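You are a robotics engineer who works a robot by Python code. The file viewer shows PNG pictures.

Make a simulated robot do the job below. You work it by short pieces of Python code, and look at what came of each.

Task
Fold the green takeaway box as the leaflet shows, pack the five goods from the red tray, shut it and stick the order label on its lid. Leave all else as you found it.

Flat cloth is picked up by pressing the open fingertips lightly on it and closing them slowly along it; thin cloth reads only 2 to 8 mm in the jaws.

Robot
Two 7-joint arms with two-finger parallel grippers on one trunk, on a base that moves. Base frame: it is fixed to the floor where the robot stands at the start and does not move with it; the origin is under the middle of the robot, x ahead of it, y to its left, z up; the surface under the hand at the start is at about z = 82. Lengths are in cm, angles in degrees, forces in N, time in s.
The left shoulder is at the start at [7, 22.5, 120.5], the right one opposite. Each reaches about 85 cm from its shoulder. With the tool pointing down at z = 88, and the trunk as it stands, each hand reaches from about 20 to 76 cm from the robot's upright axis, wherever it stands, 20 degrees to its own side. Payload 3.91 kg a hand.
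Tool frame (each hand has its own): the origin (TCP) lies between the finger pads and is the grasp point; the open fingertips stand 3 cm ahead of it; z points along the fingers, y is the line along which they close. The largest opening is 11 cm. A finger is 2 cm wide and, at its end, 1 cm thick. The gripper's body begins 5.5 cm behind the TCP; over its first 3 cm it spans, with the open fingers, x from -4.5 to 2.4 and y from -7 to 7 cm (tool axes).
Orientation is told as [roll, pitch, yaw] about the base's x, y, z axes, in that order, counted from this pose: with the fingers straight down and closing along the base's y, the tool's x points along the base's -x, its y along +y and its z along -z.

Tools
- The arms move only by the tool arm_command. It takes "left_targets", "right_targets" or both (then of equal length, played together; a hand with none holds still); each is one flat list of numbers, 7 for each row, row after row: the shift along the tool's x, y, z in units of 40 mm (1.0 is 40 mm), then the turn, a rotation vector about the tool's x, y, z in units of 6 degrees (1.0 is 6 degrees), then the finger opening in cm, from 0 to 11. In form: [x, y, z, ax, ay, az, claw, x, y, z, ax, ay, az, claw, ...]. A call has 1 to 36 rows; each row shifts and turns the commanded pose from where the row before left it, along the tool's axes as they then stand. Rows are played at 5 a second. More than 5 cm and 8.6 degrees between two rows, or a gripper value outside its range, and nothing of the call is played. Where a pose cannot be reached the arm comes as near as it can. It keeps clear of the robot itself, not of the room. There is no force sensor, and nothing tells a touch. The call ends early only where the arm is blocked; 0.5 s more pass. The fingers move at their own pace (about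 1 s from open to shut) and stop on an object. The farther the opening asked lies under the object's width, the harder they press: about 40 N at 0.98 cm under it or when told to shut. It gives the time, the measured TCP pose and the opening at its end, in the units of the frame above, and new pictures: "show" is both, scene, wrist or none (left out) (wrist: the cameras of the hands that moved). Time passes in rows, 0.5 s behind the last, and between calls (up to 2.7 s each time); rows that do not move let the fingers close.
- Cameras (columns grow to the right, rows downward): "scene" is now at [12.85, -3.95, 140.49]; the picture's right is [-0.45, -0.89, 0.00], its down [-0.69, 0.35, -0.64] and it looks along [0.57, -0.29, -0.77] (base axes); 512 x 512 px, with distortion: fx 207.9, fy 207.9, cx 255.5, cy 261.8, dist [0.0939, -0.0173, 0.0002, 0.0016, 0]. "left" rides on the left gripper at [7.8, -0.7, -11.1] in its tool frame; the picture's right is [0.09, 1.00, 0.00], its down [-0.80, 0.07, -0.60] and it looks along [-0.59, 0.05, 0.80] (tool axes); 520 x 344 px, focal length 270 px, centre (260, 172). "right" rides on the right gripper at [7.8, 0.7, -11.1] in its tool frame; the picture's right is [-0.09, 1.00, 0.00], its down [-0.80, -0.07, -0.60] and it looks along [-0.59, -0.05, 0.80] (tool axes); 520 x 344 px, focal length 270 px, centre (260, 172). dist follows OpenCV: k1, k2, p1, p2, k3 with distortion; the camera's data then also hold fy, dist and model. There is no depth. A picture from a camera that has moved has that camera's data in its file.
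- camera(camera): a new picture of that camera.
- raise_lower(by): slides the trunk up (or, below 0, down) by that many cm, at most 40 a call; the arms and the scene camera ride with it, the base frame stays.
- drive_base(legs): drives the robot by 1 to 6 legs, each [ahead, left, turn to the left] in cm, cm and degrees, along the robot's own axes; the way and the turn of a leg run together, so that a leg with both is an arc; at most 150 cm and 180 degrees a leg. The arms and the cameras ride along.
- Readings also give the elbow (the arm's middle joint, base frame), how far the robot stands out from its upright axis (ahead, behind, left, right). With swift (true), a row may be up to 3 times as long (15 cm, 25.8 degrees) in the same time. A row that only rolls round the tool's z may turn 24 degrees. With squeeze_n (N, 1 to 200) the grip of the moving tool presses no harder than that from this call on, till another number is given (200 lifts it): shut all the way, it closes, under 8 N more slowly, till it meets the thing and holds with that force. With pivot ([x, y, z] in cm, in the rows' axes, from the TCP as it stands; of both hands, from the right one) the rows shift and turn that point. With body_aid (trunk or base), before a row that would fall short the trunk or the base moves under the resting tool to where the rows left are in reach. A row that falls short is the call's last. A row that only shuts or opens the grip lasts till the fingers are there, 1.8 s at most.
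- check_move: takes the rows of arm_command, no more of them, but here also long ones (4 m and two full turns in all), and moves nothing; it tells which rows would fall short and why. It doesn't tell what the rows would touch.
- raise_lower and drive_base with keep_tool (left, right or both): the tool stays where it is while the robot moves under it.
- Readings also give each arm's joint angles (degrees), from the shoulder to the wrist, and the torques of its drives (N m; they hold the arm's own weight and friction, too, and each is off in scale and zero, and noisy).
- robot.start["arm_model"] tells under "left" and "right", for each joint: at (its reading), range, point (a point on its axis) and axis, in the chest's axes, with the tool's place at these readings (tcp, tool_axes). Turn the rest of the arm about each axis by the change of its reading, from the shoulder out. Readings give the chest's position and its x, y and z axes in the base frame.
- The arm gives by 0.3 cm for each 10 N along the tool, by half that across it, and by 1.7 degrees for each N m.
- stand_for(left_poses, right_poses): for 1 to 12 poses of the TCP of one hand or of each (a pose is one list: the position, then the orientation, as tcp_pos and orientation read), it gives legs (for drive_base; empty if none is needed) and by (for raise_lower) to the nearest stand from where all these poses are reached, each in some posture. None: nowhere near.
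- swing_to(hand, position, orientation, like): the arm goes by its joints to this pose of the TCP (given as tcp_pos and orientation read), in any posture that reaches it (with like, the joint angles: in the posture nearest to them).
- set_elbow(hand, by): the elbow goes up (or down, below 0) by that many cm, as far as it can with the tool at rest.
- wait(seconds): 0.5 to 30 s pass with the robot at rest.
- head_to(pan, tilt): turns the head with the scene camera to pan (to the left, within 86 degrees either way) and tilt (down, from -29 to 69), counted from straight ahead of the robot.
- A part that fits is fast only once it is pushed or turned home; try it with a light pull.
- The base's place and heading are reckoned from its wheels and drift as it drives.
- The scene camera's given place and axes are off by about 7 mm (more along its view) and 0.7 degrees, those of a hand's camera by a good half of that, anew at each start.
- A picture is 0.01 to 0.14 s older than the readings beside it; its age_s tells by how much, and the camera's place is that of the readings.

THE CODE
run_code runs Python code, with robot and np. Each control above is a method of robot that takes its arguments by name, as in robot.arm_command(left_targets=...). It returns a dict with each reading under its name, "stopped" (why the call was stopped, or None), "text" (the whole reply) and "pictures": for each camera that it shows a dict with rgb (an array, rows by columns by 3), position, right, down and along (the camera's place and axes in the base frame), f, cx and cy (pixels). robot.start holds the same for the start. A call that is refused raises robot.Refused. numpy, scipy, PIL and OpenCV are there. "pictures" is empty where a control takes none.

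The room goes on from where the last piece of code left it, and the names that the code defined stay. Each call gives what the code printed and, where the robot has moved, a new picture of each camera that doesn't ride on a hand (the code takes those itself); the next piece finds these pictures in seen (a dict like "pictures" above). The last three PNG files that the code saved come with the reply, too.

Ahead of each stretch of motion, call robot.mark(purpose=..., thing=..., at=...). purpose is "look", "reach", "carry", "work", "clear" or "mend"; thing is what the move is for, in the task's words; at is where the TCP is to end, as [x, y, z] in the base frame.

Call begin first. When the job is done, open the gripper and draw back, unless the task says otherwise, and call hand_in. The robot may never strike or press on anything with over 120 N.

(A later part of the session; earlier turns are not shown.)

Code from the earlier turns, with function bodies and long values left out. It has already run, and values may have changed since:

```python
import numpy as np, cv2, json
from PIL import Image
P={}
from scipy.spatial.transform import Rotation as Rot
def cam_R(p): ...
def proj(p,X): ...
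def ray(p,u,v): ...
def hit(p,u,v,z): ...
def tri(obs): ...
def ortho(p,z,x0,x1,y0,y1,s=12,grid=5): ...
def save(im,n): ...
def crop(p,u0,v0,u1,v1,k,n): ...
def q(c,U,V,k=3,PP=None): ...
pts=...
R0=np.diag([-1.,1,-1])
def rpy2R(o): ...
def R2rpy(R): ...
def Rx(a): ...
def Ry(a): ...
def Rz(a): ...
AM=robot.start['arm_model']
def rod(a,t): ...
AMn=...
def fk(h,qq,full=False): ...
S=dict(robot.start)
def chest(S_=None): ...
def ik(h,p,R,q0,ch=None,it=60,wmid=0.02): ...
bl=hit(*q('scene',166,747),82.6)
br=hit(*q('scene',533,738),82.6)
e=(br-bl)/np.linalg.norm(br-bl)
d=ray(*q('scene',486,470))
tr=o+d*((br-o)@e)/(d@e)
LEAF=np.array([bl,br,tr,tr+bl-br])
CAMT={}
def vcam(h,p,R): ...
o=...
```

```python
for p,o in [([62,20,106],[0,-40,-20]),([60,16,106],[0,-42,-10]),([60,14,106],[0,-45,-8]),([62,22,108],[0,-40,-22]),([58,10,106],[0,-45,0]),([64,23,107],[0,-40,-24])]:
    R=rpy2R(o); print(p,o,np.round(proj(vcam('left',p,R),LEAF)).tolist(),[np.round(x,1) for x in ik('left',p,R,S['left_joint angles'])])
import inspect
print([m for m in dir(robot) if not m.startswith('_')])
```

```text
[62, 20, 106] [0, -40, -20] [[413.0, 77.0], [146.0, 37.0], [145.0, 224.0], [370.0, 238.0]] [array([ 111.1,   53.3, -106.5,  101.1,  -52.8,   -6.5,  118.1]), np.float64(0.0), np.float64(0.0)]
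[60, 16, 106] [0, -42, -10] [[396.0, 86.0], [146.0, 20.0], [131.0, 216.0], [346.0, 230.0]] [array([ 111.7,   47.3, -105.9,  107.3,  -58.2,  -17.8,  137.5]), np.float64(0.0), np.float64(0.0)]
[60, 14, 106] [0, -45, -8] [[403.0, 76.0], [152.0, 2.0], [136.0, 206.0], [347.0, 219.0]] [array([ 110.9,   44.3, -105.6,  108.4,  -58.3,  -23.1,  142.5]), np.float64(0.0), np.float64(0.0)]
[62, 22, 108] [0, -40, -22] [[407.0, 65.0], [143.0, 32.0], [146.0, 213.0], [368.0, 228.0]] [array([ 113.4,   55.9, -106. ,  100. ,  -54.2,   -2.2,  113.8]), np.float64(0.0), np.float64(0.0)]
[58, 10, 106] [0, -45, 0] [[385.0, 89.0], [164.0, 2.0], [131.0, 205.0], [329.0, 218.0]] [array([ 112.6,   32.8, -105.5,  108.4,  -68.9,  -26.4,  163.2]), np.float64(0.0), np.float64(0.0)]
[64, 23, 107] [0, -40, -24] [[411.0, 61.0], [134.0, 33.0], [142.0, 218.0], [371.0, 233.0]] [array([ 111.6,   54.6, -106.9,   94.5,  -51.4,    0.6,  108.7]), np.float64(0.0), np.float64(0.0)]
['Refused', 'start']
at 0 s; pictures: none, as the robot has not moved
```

```python
CMD={h:[np.array(S[h+'_tcp_pos'],float),rpy2R(S[h+'_orientation']),11.0] for h in ['left','right']}
LOG=[]; PICS=[]
def upd(r):
    for k,v in r.items():
        if k not in('pictures',): S[k]=v
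    LOG.append({k:v for k,v in r.items() if k!='pictures'})
    for c,p in (r.get('pictures') or {}).items():
        p=dict(p); p['cam']=c; p['S']={k:v for k,v in S.items() if k not in('pictures','arm_model','text')}; P[c]=p; PICS.append(p)
    return r
def meas(h): return np.array(S[h+'_tcp_pos'],float),rpy2R(S[h+'_orientation'])
def sync(h):
    CMD[h][0],CMD[h][1]=meas(h)
def ang(A,B): return np.degrees(Rot.from_matrix(A.T@B).magnitude())
def seg(a,b,v=3.5,w=7.0,n=None):
    n=n or max(1,int(np.ceil(max(np.linalg.norm(b[0]-a[0])/v,ang(a[1],b[1])/w)-1e-6)))
    rv=Rot.from_matrix(a[1].T@b[1]).as_rotvec()
    return [[a[0]+(b[0]-a[0])*t,a[1]@Rot.from_rotvec(rv*t).as_matrix(),a[2]+(b[2]-a[2])*t] for t in np.arange(1,n+1)/n]
def torows(start,poses):
    out=[];a=start
    for b in poses:
        out+=list(a[1].T@(b[0]-a[0])/4)+list(np.degrees(Rot.from_matrix(a[1].T@b[1]).as_rotvec())/6)+[float(np.clip(b[2],0,11))]; a=b
    return [float(x) for x in out]
def status():
    for h in ['left','right']:
        p,R=meas(h); print(h,np.round(p,2),np.round(R2rpy(R),1),'gap',S[h+'_finger_gap'],'err',np.round(p-CMD[h][0],2),round(ang(R,CMD[h][1]),1),'q',S[h+'_joint angles'])
def play(left=None,right=None,show=None,quiet=False,**kw):
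    tr={h:list(t) for h,t in [('left',left),('right',right)] if t}
    n=max(len(t) for t in tr.values())
    for t in tr.values(): t+= [t[-1]]*(n-len(t))
    for i in range(0,n,36):
        a={h+'_targets':torows(CMD[h],t[i:i+36]) for h,t in tr.items()}
        if show and i+36>=n: a['show']=show
        r=upd(robot.arm_command(**a,**kw))
        for h,t in tr.items(): CMD[h]=[np.array(t[i:i+36][-1][0]),np.array(t[i:i+36][-1][1]),t[i:i+36][-1][2]]
        if r['stopped']:
            print('STOPPED',r['stopped']); print(r['text']); break
    if not quiet: status()
    return r
def check(left=None,right=None):
    a={h+'_targets':torows(CMD[h],t) for h,t in [('left',left),('right',right)] if t}
    r=robot.check_move(**a); print(r['text']); return r
def snap(c):
    upd(robot.camera(camera=c)); return P[c]
def big(c,k=3,n=None,flip=False):
    p=P[c] if isinstance(c,str) else c
    im=Image.fromarray(p['rgb']); im=im.resize((im.width*k,im.height*k),Image.LANCZOS)
    if flip: im=im.rotate(180)
    im.save(n or f"{p['cam']}.png")
for c in P: P[c]=dict(P[c]); P[c]['cam']=c; P[c]['S']={k:v for k,v in S.items() if k not in('pictures','arm_model','text')}; PICS.append(P[c])
tgt=[np.array([58,12,108.]),rpy2R([0,-47,-5]),11.]
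path=seg(CMD['left'],tgt)
check(left=path)
robot.mark(purpose='look',thing='leaflet',at=[58,12,108])
r=play(left=path,show='both'); print(r['text'])
big('left',3,flip=True)
```

```text
every row is in reach
left [ 57.79  12.01 107.93] [  0.1 -46.9  -5.2] gap 11.02 err [-0.21  0.01 -0.07] 0.2 q [122.4, 39.2, -114.0, 114.5, -59.7, -22.3, 157.1]
right [ 37.06 -33.05 110.1 ] [ 0.1  0.1 -0. ] gap 11.01 err [-0.04  0.04  0.  ] 0.1 q [-5.2, 124.7, 21.8, 123.7, -80.4, 36.4, 135.3]
clock: 2.5
left_tcp_pos: [57.79, 12.01, 107.93]
left_orientation: [0.1, -46.9, -5.2]
left_finger_gap: 11.02
left_joint angles: [122.4, 39.2, -114.0, 114.5, -59.7, -22.3, 157.1]
left_joint torques: [15.1, -1.79, 9.92, -3.39, 0.54, -0.54, 0.0]
left_elbow: [28.3, 39.96, 132.77]
right_tcp_pos: [37.06, -33.05, 110.1]
right_orientation: [0.1, 0.1, 0.0]
right_finger_gap: 11.01
right_joint angles: [-5.2, 124.7, 21.8, 123.7, -80.4, 36.4, 135.3]
right_joint torques: [9.84, 9.61, 6.7, -5.11, 0.0, -0.1, -0.03]
right_elbow: [10.35, -46.59, 137.93]
left joints allow a turn about the tool's z of: [340.0, -20.0]
trunk travel left (down, up): [-70.0, 24.0]
robot x, y, heading: [0.12, -0.16, -0.1]
stands out: [61.1, 26.5, 47.3, 55.0]
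chest position: [0.42, -0.1, 120.32]
chest axes: [[1.0, 0.0, -0.0034], [0.0, 1.0, 0.0007], [0.0034, -0.0007, 1.0]]
head pan, tilt: [-26.9, 50.1]
at 2 s; pictures: scene, left.png
```

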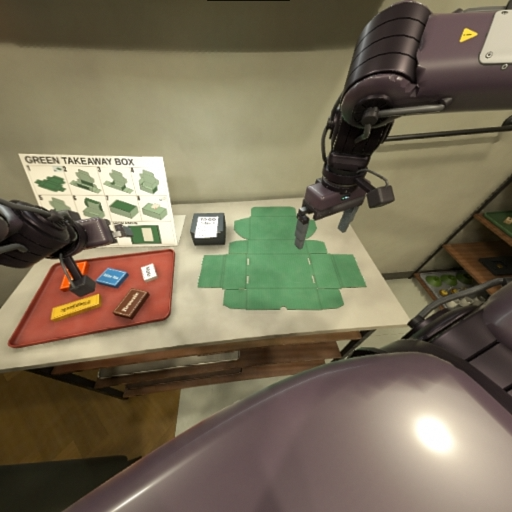

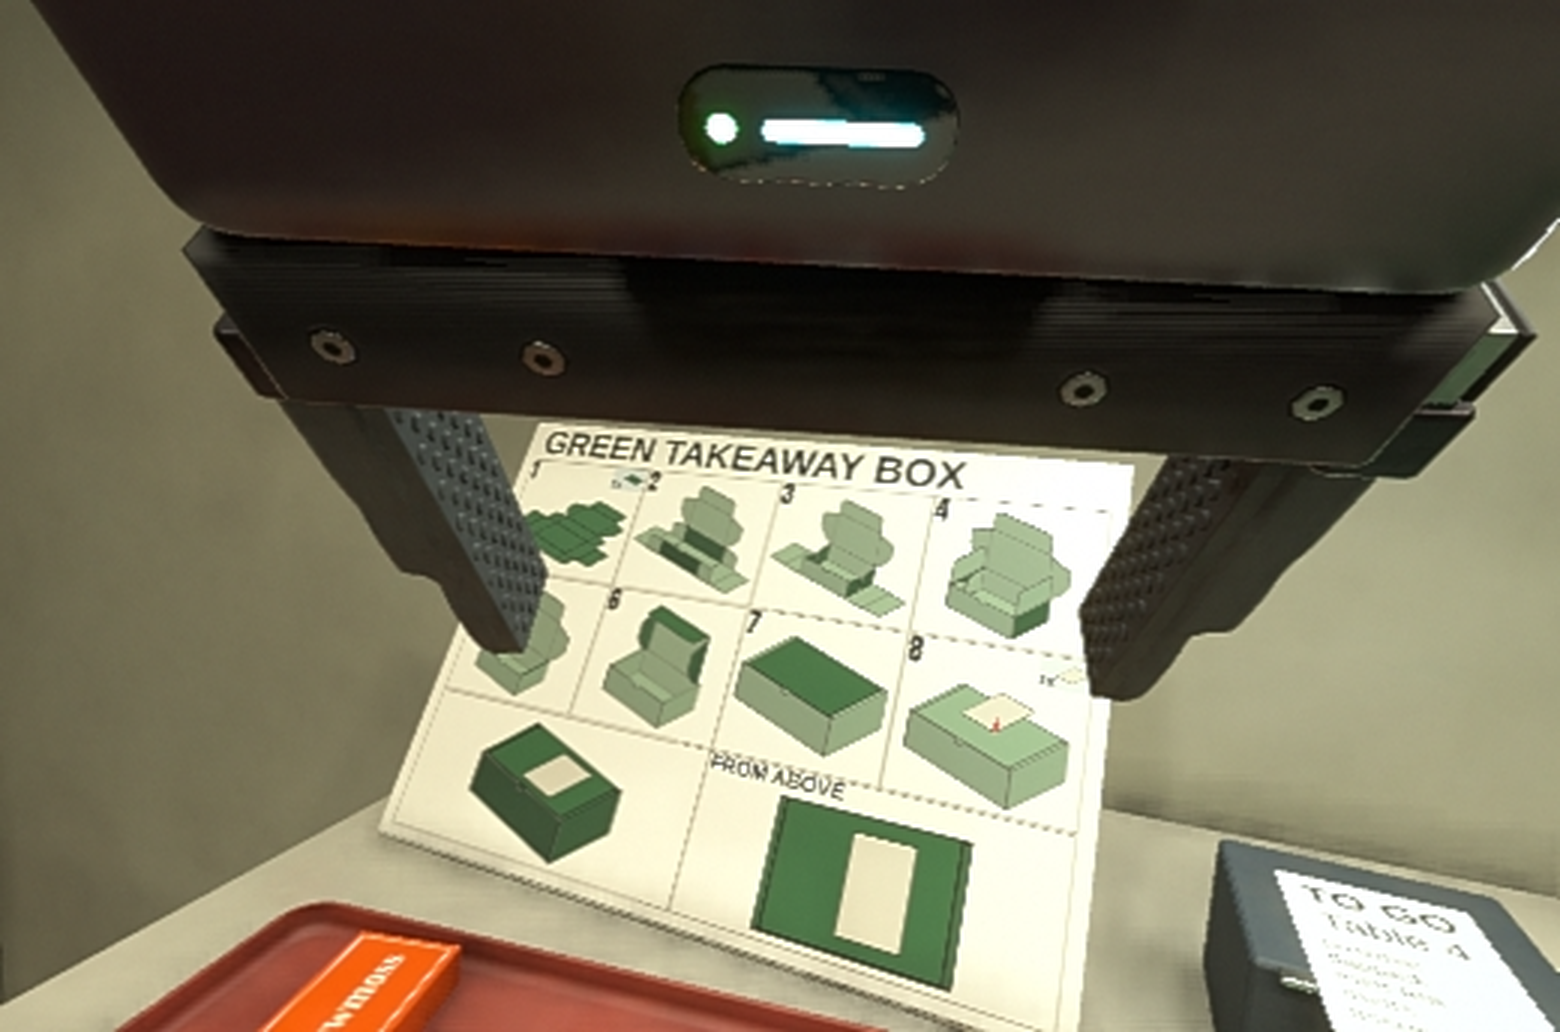

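```python
def avg(c,n=6):
    ps=[robot.camera(camera=c)['pictures'][c] for i in range(n)]
    p=dict(ps[-1]); p['rgb']=np.mean([x['rgb'] for x in ps],0).round().astype(np.uint8); p['cam']=c
    p['S']={k:v for k,v in S.items() if k not in('pictures','arm_model','text')}; P[c]=p; PICS.append(p); return p
pl=avg('left'); PL_leaf=pl; ps=avg('scene'); PS1=ps; PR1=avg('right')
def fl(U,V): return [(1560-U)/3-.5,(1032-V)/3-.5]
# inner frame of the leaflet
src=np.float32([fl(540,423),fl(1134,465),fl(1075,1075),fl(379,832)])
dst=np.float32([[0,0],[1680,0],[1680,1200],[0,1200]])
H=cv2.getPerspectiveTransform(src,dst)
save(cv2.warpPerspective(pl['rgb'],H,(1680,1200),flags=cv2.INTER_CUBIC),'leaf.png')
crop(ps,15,150,235,255,7,'leaf2.png')
```

```text
at 2 s; pictures: leaf.png, leaf2.png
```

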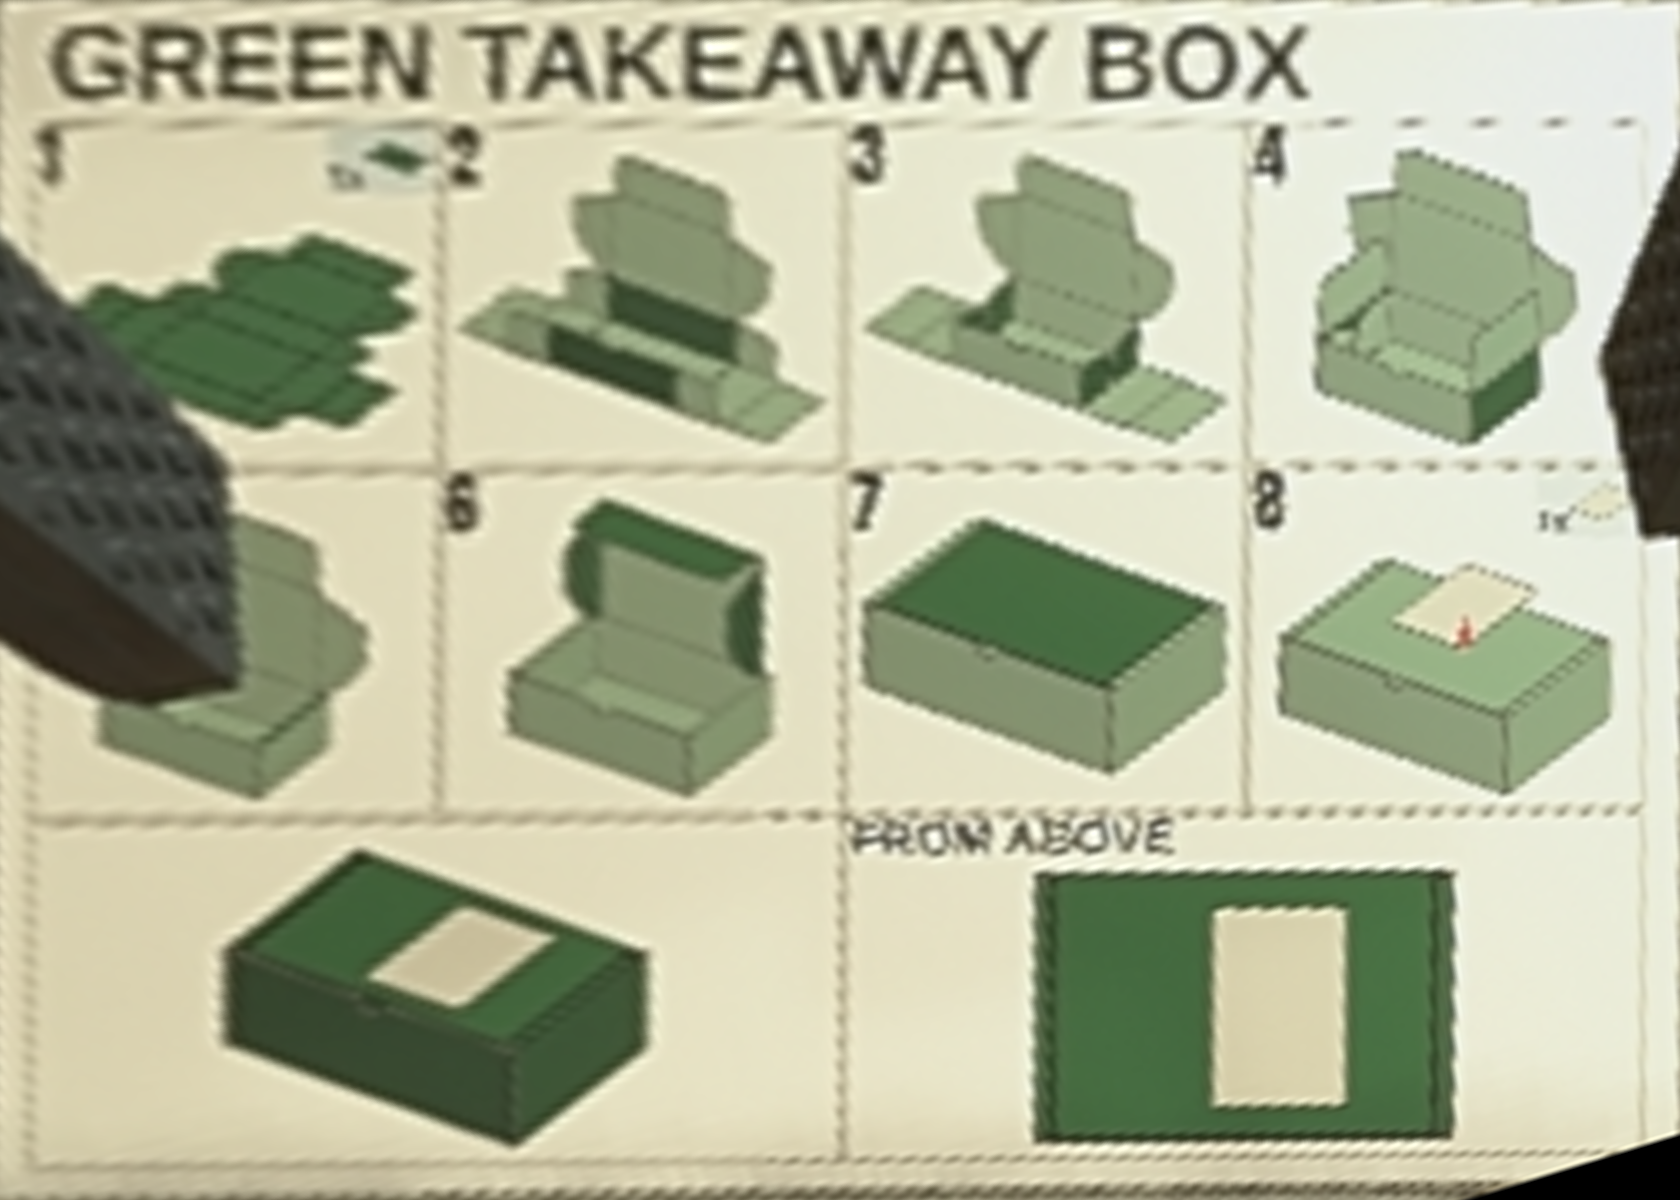

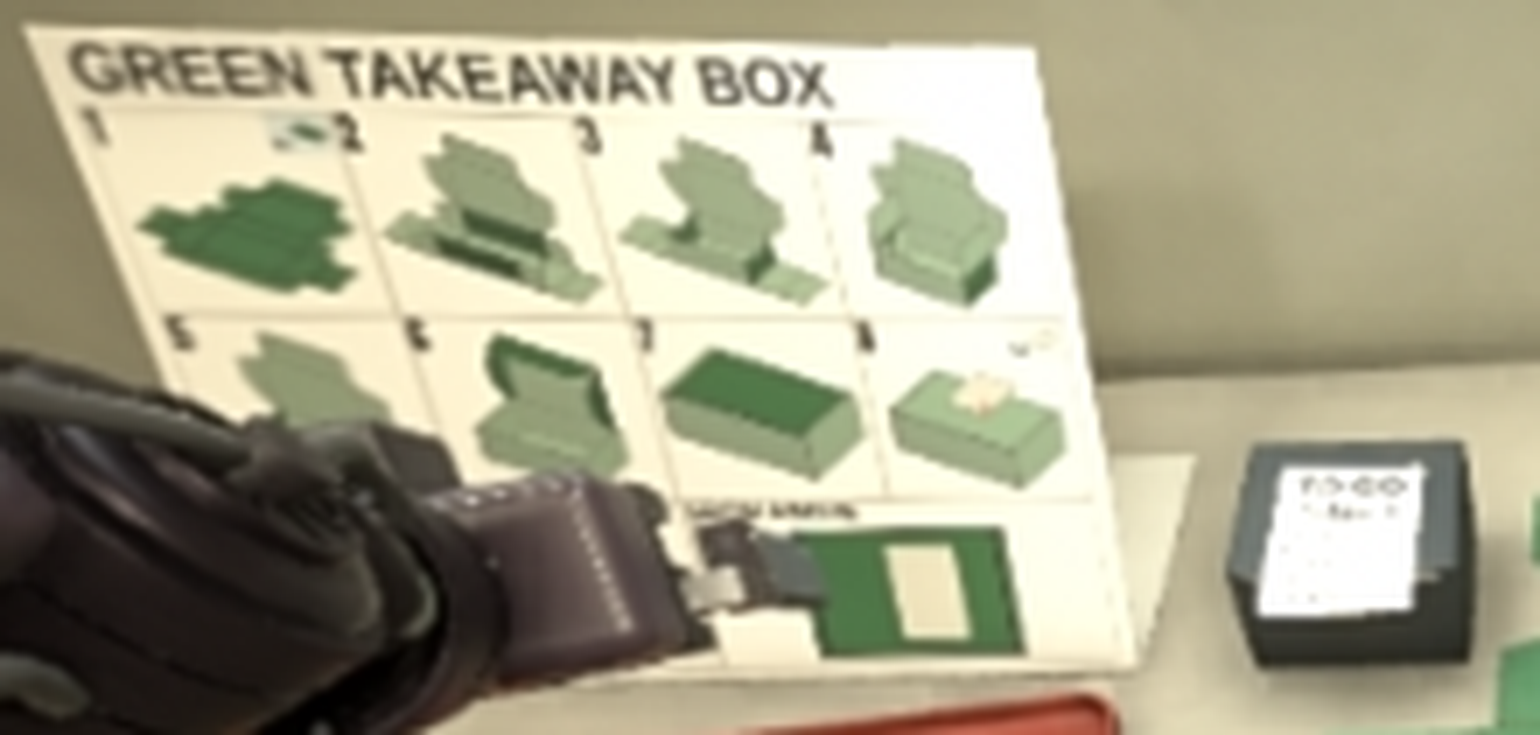

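```python
BOX=dict(c=np.array([48.3,-31.4,82.6]),yaw=-26.0)
def B2W(X,B=None):
    B=B or BOX; return B['c']+np.asarray(X,float)@Rz(B['yaw']).T
def W2B(X,B=None):
    B=B or BOX; return (np.asarray(X,float)-B['c'])@Rz(B['yaw'])
def orthoB(p,z,x0,x1,y0,y1,s=20,grid=5,B=None):
    xs=np.arange(x1,x0,-1/s); ys=np.arange(y1,y0,-1/s)
    X,Y=np.meshgrid(xs,ys,indexing='ij')
    uv=proj(p,B2W(np.stack([X,Y,np.full_like(X,z)],-1),B)).astype(np.float32)
    im=cv2.remap(p['rgb'],uv[...,0],uv[...,1],cv2.INTER_CUBIC)
    if grid:
        ov=im.copy()
        for x in np.arange(np.ceil(x0/grid)*grid,x1,grid):
            r=int(round((x1-x)*s)); cv2.line(ov,(0,r),(im.shape[1],r),(255,255,0),1)
            for I in(im,ov): cv2.putText(I,f'{x:g}',(2,r-2),0,0.5,(0,0,255),1)
        for y in np.arange(np.ceil(y0/grid)*grid,y1,grid):
            c=int(round((y1-y)*s)); cv2.line(ov,(c,0),(c,im.shape[0]),(255,255,0),1)
            for I in(im,ov): cv2.putText(I,f'{y:g}',(c+2,14),0,0.5,(0,0,255),1)
        im=cv2.addWeighted(im,0.7,ov,0.3,0)
    return im
save(orthoB(PS1,0.3,-27,45,-38,38),'o_s.png'); save(orthoB(PR1,0.3,-18,25,-30,30,s=26),'o_r.png')
def vchest(d,lat=0,z=120.4):
    c=B2W([-d,lat,0]); c[2]=z; return c,Rz(BOX['yaw'])
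def tipP(tip,R): return B2W(tip)-3*(Rz(BOX['yaw'])@R)[:,2],Rz(BOX['yaw'])@R
for d in [44,47]:
  for zc in [120.4,112]:
    ch=vchest(d,0,zc); print('d',d,'z',zc)
    for h,n,tip,o in [('left','hold',[-4,2,0],[0,-40,0]),('left','under',[-13.5,3,-1.5],[0,-40,0]),('right','flap',[22,-19,0],[10,0,0]),('right','flap2',[22,-14,1],[55,0,0]),('right','arc',[16,-10,12],[75,0,0]),('right','arc2',[1,-10,13],[75,0,0]),('right','wing',[0,-27,0],[30,0,0]),('right','ear',[10,-16,2],[15,0,0])]:
        p,R=tipP(tip,rpy2R(o)); r=ik(h,p,R,S[h+'_joint angles'],ch); print('  ',h,n,np.round(r[0]),round(r[1],1),round(r[2],1))
```

```text
d 44 z 120.4
   left hold [ 53.  25. -87. 118. -84. -76. 172.] 0.9 4.8
   left under [  24.   30.  -78.  129.  -57. -101.  137.] 0.0 0.0
   right flap [-66. 147.  33.  83. -26.  23. 150.] 7.1 14.8
   right flap2 [-66. 147.  20.  82.  16.  34. 172.] 8.7 17.5
   right arc [-66. 138.  27.  88.  24.  41. 172.] 4.4 16.5
   right arc2 [-66. 131.  17. 103.  40.  44. 172.] 0.1 0.4
   right wing [-59. 122.  21. 101. -26.  32. 134.] 0.0 0.0
   right ear [-66. 147.  38.  93. -34.  25. 153.] 1.2 3.0
d 44 z 112
   left hold [ 66.  32. -84. 129. -84. -61. 172.] 2.3 12.1
   left under [   7.   24.  -58.  140.  -52. -111.  110.] 0.0 0.0
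   right flap [-66. 147.  45.  77. -42.  29. 143.] 4.2 12.3
   right flap2 [-66. 147.  26.  75.  12.  46. 172.] 4.5 13.1
   right arc [-66. 132.  41.  86.  13.  51. 172.] 2.5 11.6
   right arc2 [-59. 113.  35. 111.   8.  49. 165.] 0.0 0.0
   right wing [-43. 117.  22. 107. -41.  36. 134.] 0.0 0.0
   right ear [-61. 146.  47.  90. -50.  32. 150.] 0.0 0.0
d 47 z 120.4
   left hold [ 58.  23. -87. 113. -84. -71. 172.] 0.5 2.7
   left under [ 25.  30. -73. 126. -60. -97. 135.] 0.0 0.0
   right flap [-66. 147.  33.  81. -24.  23. 150.] 8.8 17.5
   right flap2 [-66. 147.  18.  81.  20.  32. 172.] 10.5 19.1
   right arc [-66. 139.  28.  85.  22.  41. 172.] 5.4 19.7
   right arc2 [-66. 131.  20. 100.  35.  44. 172.] 0.8 3.3
   right wing [-63. 126.  25.  95. -25.  35. 136.] 0.0 0.0
   right ear [-66. 147.  37.  90. -31.  26. 153.] 2.4 5.8
d 47 z 112
   left hold [ 70.  29. -85. 124. -84. -57. 172.] 1.9 9.6
   left under [   5.   20.  -50.  137.  -58. -108.  107.] 0.0 0.0
   right flap [-66. 147.  44.  75. -38.  29. 144.] 5.6 15.7
   right flap2 [-66. 147.  28.  74.  10.  44. 172.] 6.2 15.5
   right arc [-66. 135.  41.  82.  12.  51. 172.] 3.4 14.8
   right arc2 [-65. 117.  40. 105.  11.  51. 168.] 0.0 0.0
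   right wing [-49. 122.  26. 101. -38.  39. 135.] 0.0 0.0
   right ear [-66. 147.  52.  83. -53.  32. 145.] 0.4 1.4
at 2 s; pictures: o_s.png, o_r.png
```

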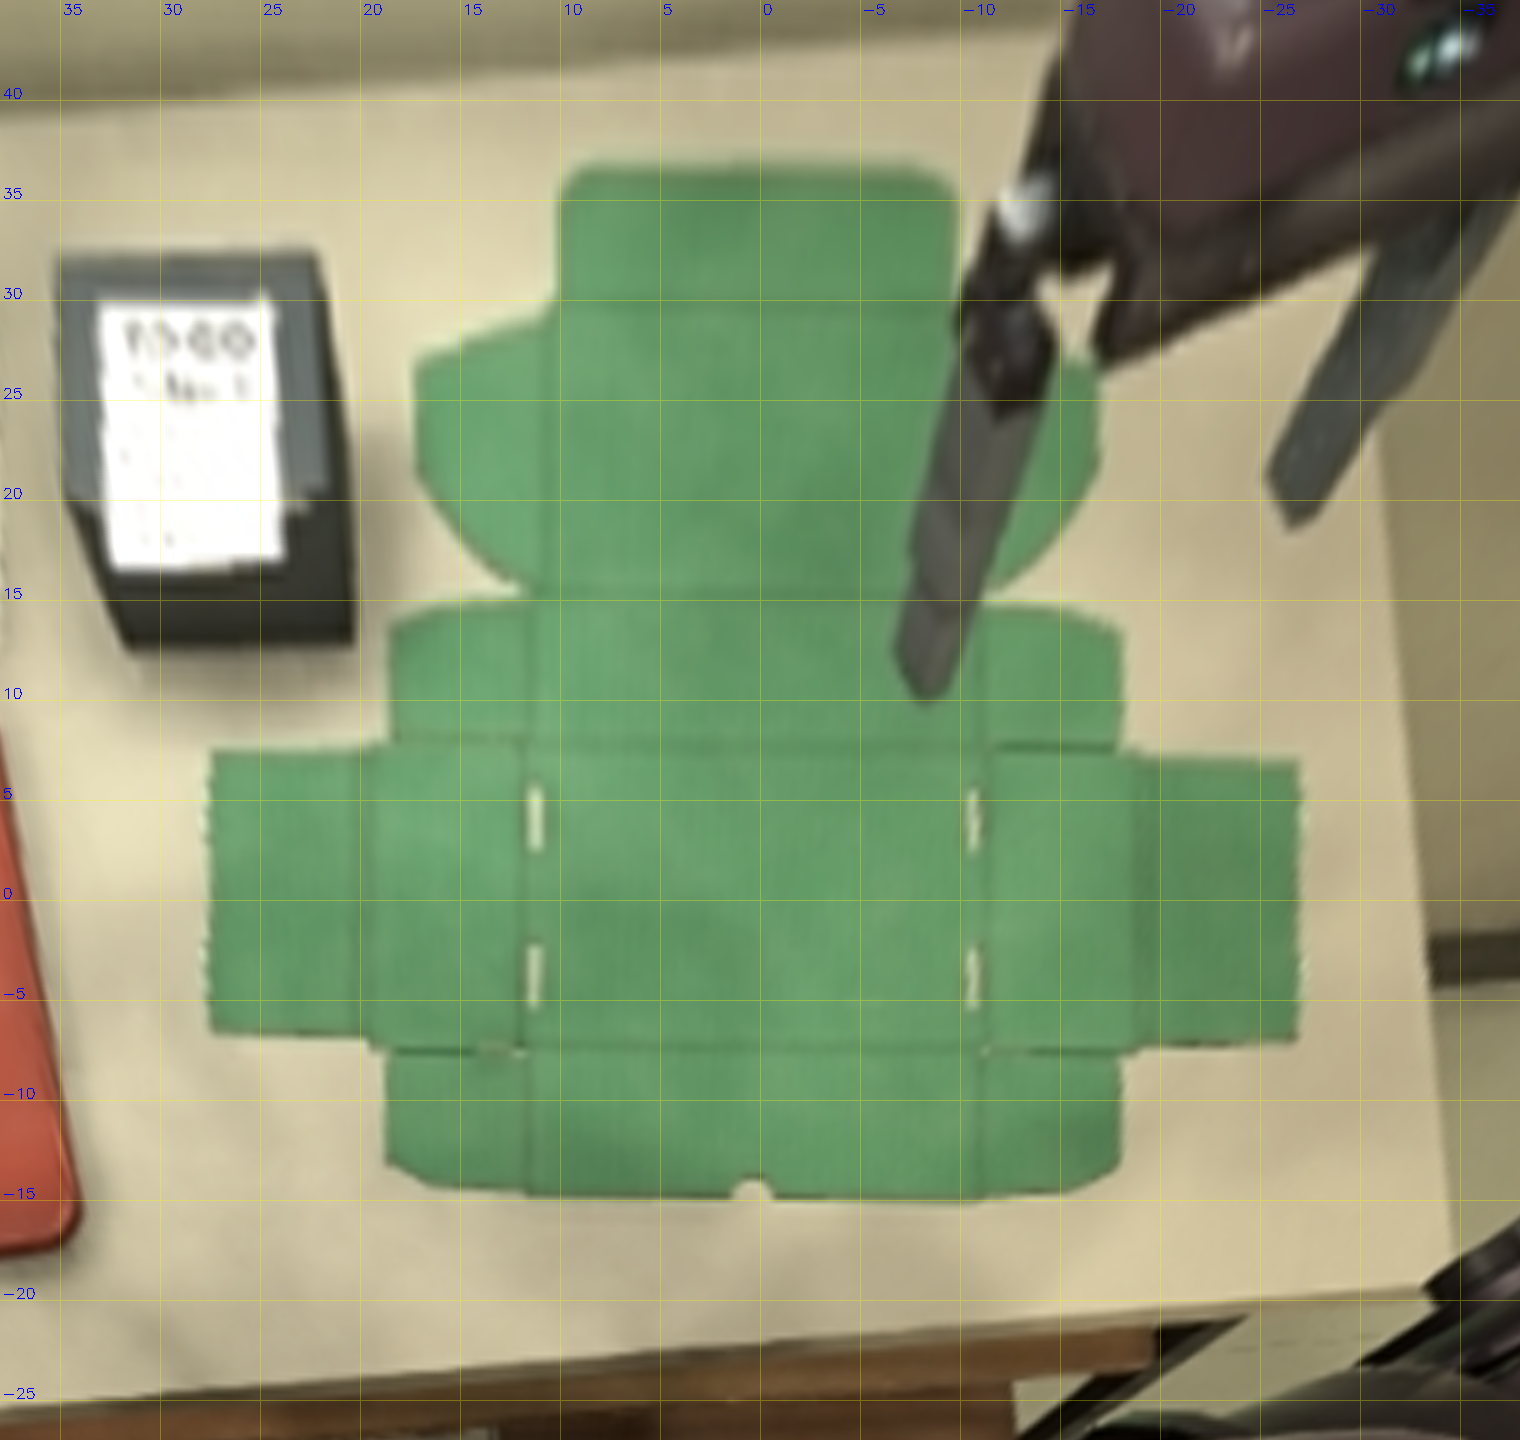

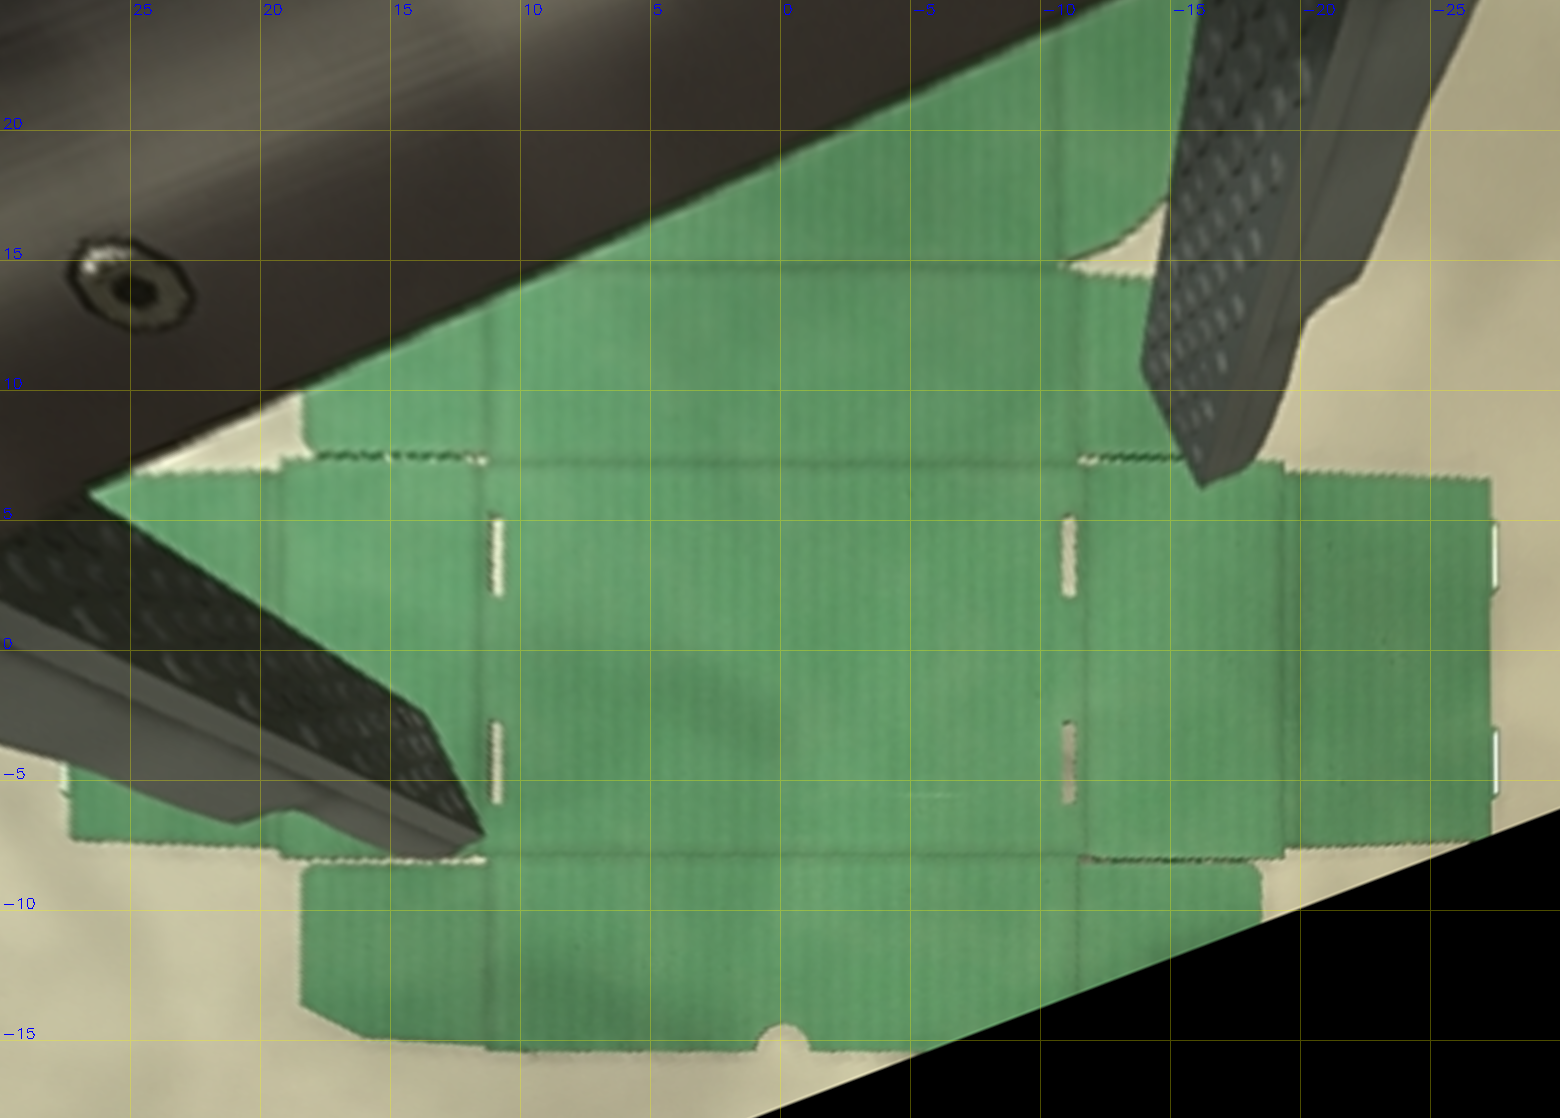

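```python
rs=np.random.RandomState(0)
def margin(h,qq):
    rng=AMn[h]['rng']; return np.min(np.minimum(qq-rng[:,0],rng[:,1]-qq))
def ikall(h,p,R,ch=None,n=14):
    out=[]
    for i in range(n):
        q0=[rs.uniform(0,120),rs.uniform(10,70),rs.uniform(-110,30),rs.uniform(50,120),rs.uniform(-70,20),rs.uniform(-100,100),rs.uniform(-160,160)]
        qq,e,a=ik(h,p,R,q0,ch,it=45,wmid=0.25)
        if e<0.1 and a<0.5: out.append((margin(h,qq),qq))
    out.sort(key=lambda x:-x[0]); res=[]
    for m,qq in out:
        if all(np.abs(qq-x[1]).max()>40 for x in res): res.append((m,qq))
    return res
def showik(h,n,tip,o,ch,k=2):
    p,R=tipP(tip,rpy2R(o) if np.ndim(o)==1 else o); r=ikall(h,p,R,ch)
    print('  ',h,n,' | '.join(f"m{m:.0f} {np.round(qq).astype(int).tolist()} elb{np.round(fk(h,qq,True)[2][3]).astype(int).tolist()}" for m,qq in r[:k]) or 'NONE')
import time; t0=time.time()
for d,zc in [(45,120.4),(45,112)]:
    ch=vchest(d,0,zc); print('d',d,'z',zc)
    for h,n,tip,o in [('left','hold',[-4,2,0],[0,-40,0]),('left','holdv',[-1,5,0],[-20,0,0]),('left','under',[-13.5,3,-1.5],[0,-40,0]),('right','flap',[22,-17.5,0],[10,0,0]),('right','flap2',[22,-14,1],[55,0,0]),('right','arc',[16,-10,12],[75,0,0]),('right','arc2',[1,-10,13],[75,0,0]),('right','wing',[0,-27,0],[30,0,0]),('right','ear',[10,-16,2],[15,0,0]),('right','roll',[0,-11,2],[0,0,0])]:
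        showik(h,n,tip,o,ch)
print(time.time()-t0)
```

```text
d 45 z 120.4
   left hold m23 [44, 31, -98, 121, 41, -89, 56] elb[25, 37, -19] | m23 [30, 30, -70, 121, -38, -89, 110] elb[21, 36, -23]
   left holdv m16 [72, 39, -86, 102, -68, -5, 149] elb[30, 40, -7] | m4 [4, -12, -15, 107, 26, -111, -9] elb[11, 16, -29]
   left under m14 [37, 34, -92, 130, -33, -97, 124] elb[22, 38, -21] | m14 [-36, -3, -55, 127, 70, -31, -39] elb[-10, 19, -25]
   right flap m24 [61, 2, 9, 26, -53, -86, 46] elb[34, -24, -13] | m17 [52, -6, 7, 43, 16, -95, -15] elb[31, -19, -17]
   right flap2 m14 [63, 1, 59, 16, -7, -92, -17] elb[34, -25, -13] | m10 [73, 13, -121, 12, -14, 79, 145] elb[35, -28, -10]
   right arc m28 [70, 36, -78, 50, -56, 60, 114] elb[31, -38, -8] | m11 [83, 32, -136, 50, 57, 60, -157] elb[32, -37, -4]
   right arc2 m33 [35, 60, -44, 98, -51, 42, 125] elb[17, -48, -12]
   right wing m19 [64, 69, -80, 94, -65, 18, 114] elb[18, -50, -5] | m7 [-59, 125, 20, 99, -23, 33, 136] elb[23, -46, 8]
   right ear m15 [86, 38, -98, 78, -69, 11, 131] elb[31, -39, -2] | m2 [25, -10, 6, 87, 9, -113, -10] elb[21, -17, -26]
   right roll m9 [93, 31, -107, 100, -75, 0, 159] elb[33, -36, 1]
d 45 z 112
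   left hold m15 [121, -5, -123, 127, -69, -27, -140] elb[33, 19, 14] | m14 [16, 21, -50, 130, -33, -101, 86] elb[16, 32, -27]
   left holdv m14 [88, 40, -91, 108, -70, 6, 158] elb[31, 40, -1] | m1 [-65, 146, 55, 111, -44, 17, 169] elb[30, 38, 10]
   left under m5 [-42, -18, -63, 138, 79, -23, -65] elb[-11, 12, -21] | m4 [16, 29, -65, 140, -38, -108, 104] elb[15, 36, -26]
   right flap m13 [97, 5, -134, 28, -67, 50, 121] elb[37, -23, 2] | m9 [60, -5, 23, 42, -48, -106, 39] elb[33, -21, -13]
   right flap2 m24 [85, 20, -113, 26, -45, 73, 124] elb[35, -31, -3] | m14 [67, 4, 65, 16, -53, -99, 30] elb[34, -26, -11]
   right arc m25 [75, 41, -73, 60, -59, 57, 122] elb[30, -40, -5] | m8 [98, 37, -139, 63, 51, 59, -157] elb[31, -39, 2]
   right arc2 m34 [42, 65, -42, 106, -50, 44, 138] elb[17, -49, -9] | m0 [-50, 138, 5, 105, 54, 42, -172] elb[25, -42, 13]
   right wing m22 [-44, 120, 22, 105, -38, 37, 135] elb[19, -48, 10] | m13 [85, 73, -90, 100, -71, 24, 120] elb[17, -50, -1]
   right ear m12 [101, 38, -105, 83, -72, 20, 137] elb[31, -39, 4]
   right roll m8 [109, 30, -111, 105, -75, 14, 164] elb[32, -36, 8]
11.273955821990967
at 2 s; pictures: none, as the robot has not moved
```

```python
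robot.mark(purpose='reach',thing='green takeaway box',at=[57.5,-22.6,108])
r=upd(robot.drive_base(legs=[[1.86,-7.64,-25.9]])); print(r['text'])
robot.mark(purpose='look',thing='green takeaway box',at=S['left_tcp_pos'])
r=upd(robot.head_to(pan=0,tilt=52)); print(r['text'])
for h in ['left','right']: sync(h)
PS2=avg('scene'); PL2=avg('left'); PR2=avg('right')
save(orthoB(PS2,0.3,-27,45,-38,38),'o_s.png'); big('left',flip=True); big('right',flip=True)
```

```text
clock: 4.7
left_tcp_pos: [57.35, -22.4, 108.0]
left_orientation: [-0.1, -47.0, -31.3]
left_finger_gap: 11.02
left_joint angles: [122.4, 39.5, -114.0, 114.8, -59.5, -22.7, 157.1]
left_joint torques: [14.96, -2.22, 9.72, -3.23, 0.5, -0.53, 0.01]
left_elbow: [42.94, 15.87, 132.85]
right_tcp_pos: [18.67, -53.79, 110.06]
right_orientation: [0.0, 0.0, -26.2]
right_finger_gap: 11.01
right_joint angles: [-5.3, 124.7, 21.8, 123.7, -80.4, 36.4, 135.3]
right_joint torques: [10.01, 8.99, 6.6, -4.74, -0.07, -0.08, -0.03]
right_elbow: [-11.0, -54.32, 137.84]
trunk travel left (down, up): [-70.0, 24.0]
robot x, y, heading: [-0.01, -7.71, -25.9]
stands out: [61.1, 26.5, 47.4, 55.1]
chest position: [0.45, -8.15, 120.53]
chest axes: [[0.8977, -0.4405, -0.0036], [0.4405, 0.8977, 0.0014], [0.0026, -0.0029, 1.0]]
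head pan, tilt: [-26.9, 50.1]
clock: 6.0
left_tcp_pos: [57.32, -22.28, 108.04]
left_orientation: [-0.1, -47.0, -31.3]
left_finger_gap: 11.02
left_joint angles: [122.4, 39.5, -114.0, 114.8, -59.5, -22.7, 157.1]
left_joint torques: [14.5, -2.06, 9.84, -3.45, 0.59, -0.54, -0.05]
left_elbow: [42.74, 16.02, 133.22]
right_tcp_pos: [18.81, -53.75, 110.24]
right_orientation: [0.0, 0.0, -26.1]
right_finger_gap: 11.01
right_joint angles: [-5.2, 124.7, 21.8, 123.7, -80.4, 36.4, 135.3]
right_joint torques: [9.51, 9.54, 6.78, -5.12, 0.04, -0.11, -0.04]
right_elbow: [-11.0, -54.32, 137.84]
trunk travel left (down, up): [-70.0, 24.0]
robot x, y, heading: [-0.01, -7.72, -25.9]
stands out: [61.1, 26.5, 47.5, 55.0]
chest position: [0.52, -8.04, 120.43]
chest axes: [[0.8978, -0.4404, -0.0034], [0.4404, 0.8978, 0.0007], [0.0028, -0.0022, 1.0]]
head pan, tilt: [0.0, 51.9]
at 6 s; pictures: scene, o_s.png, left.png, right.png
```

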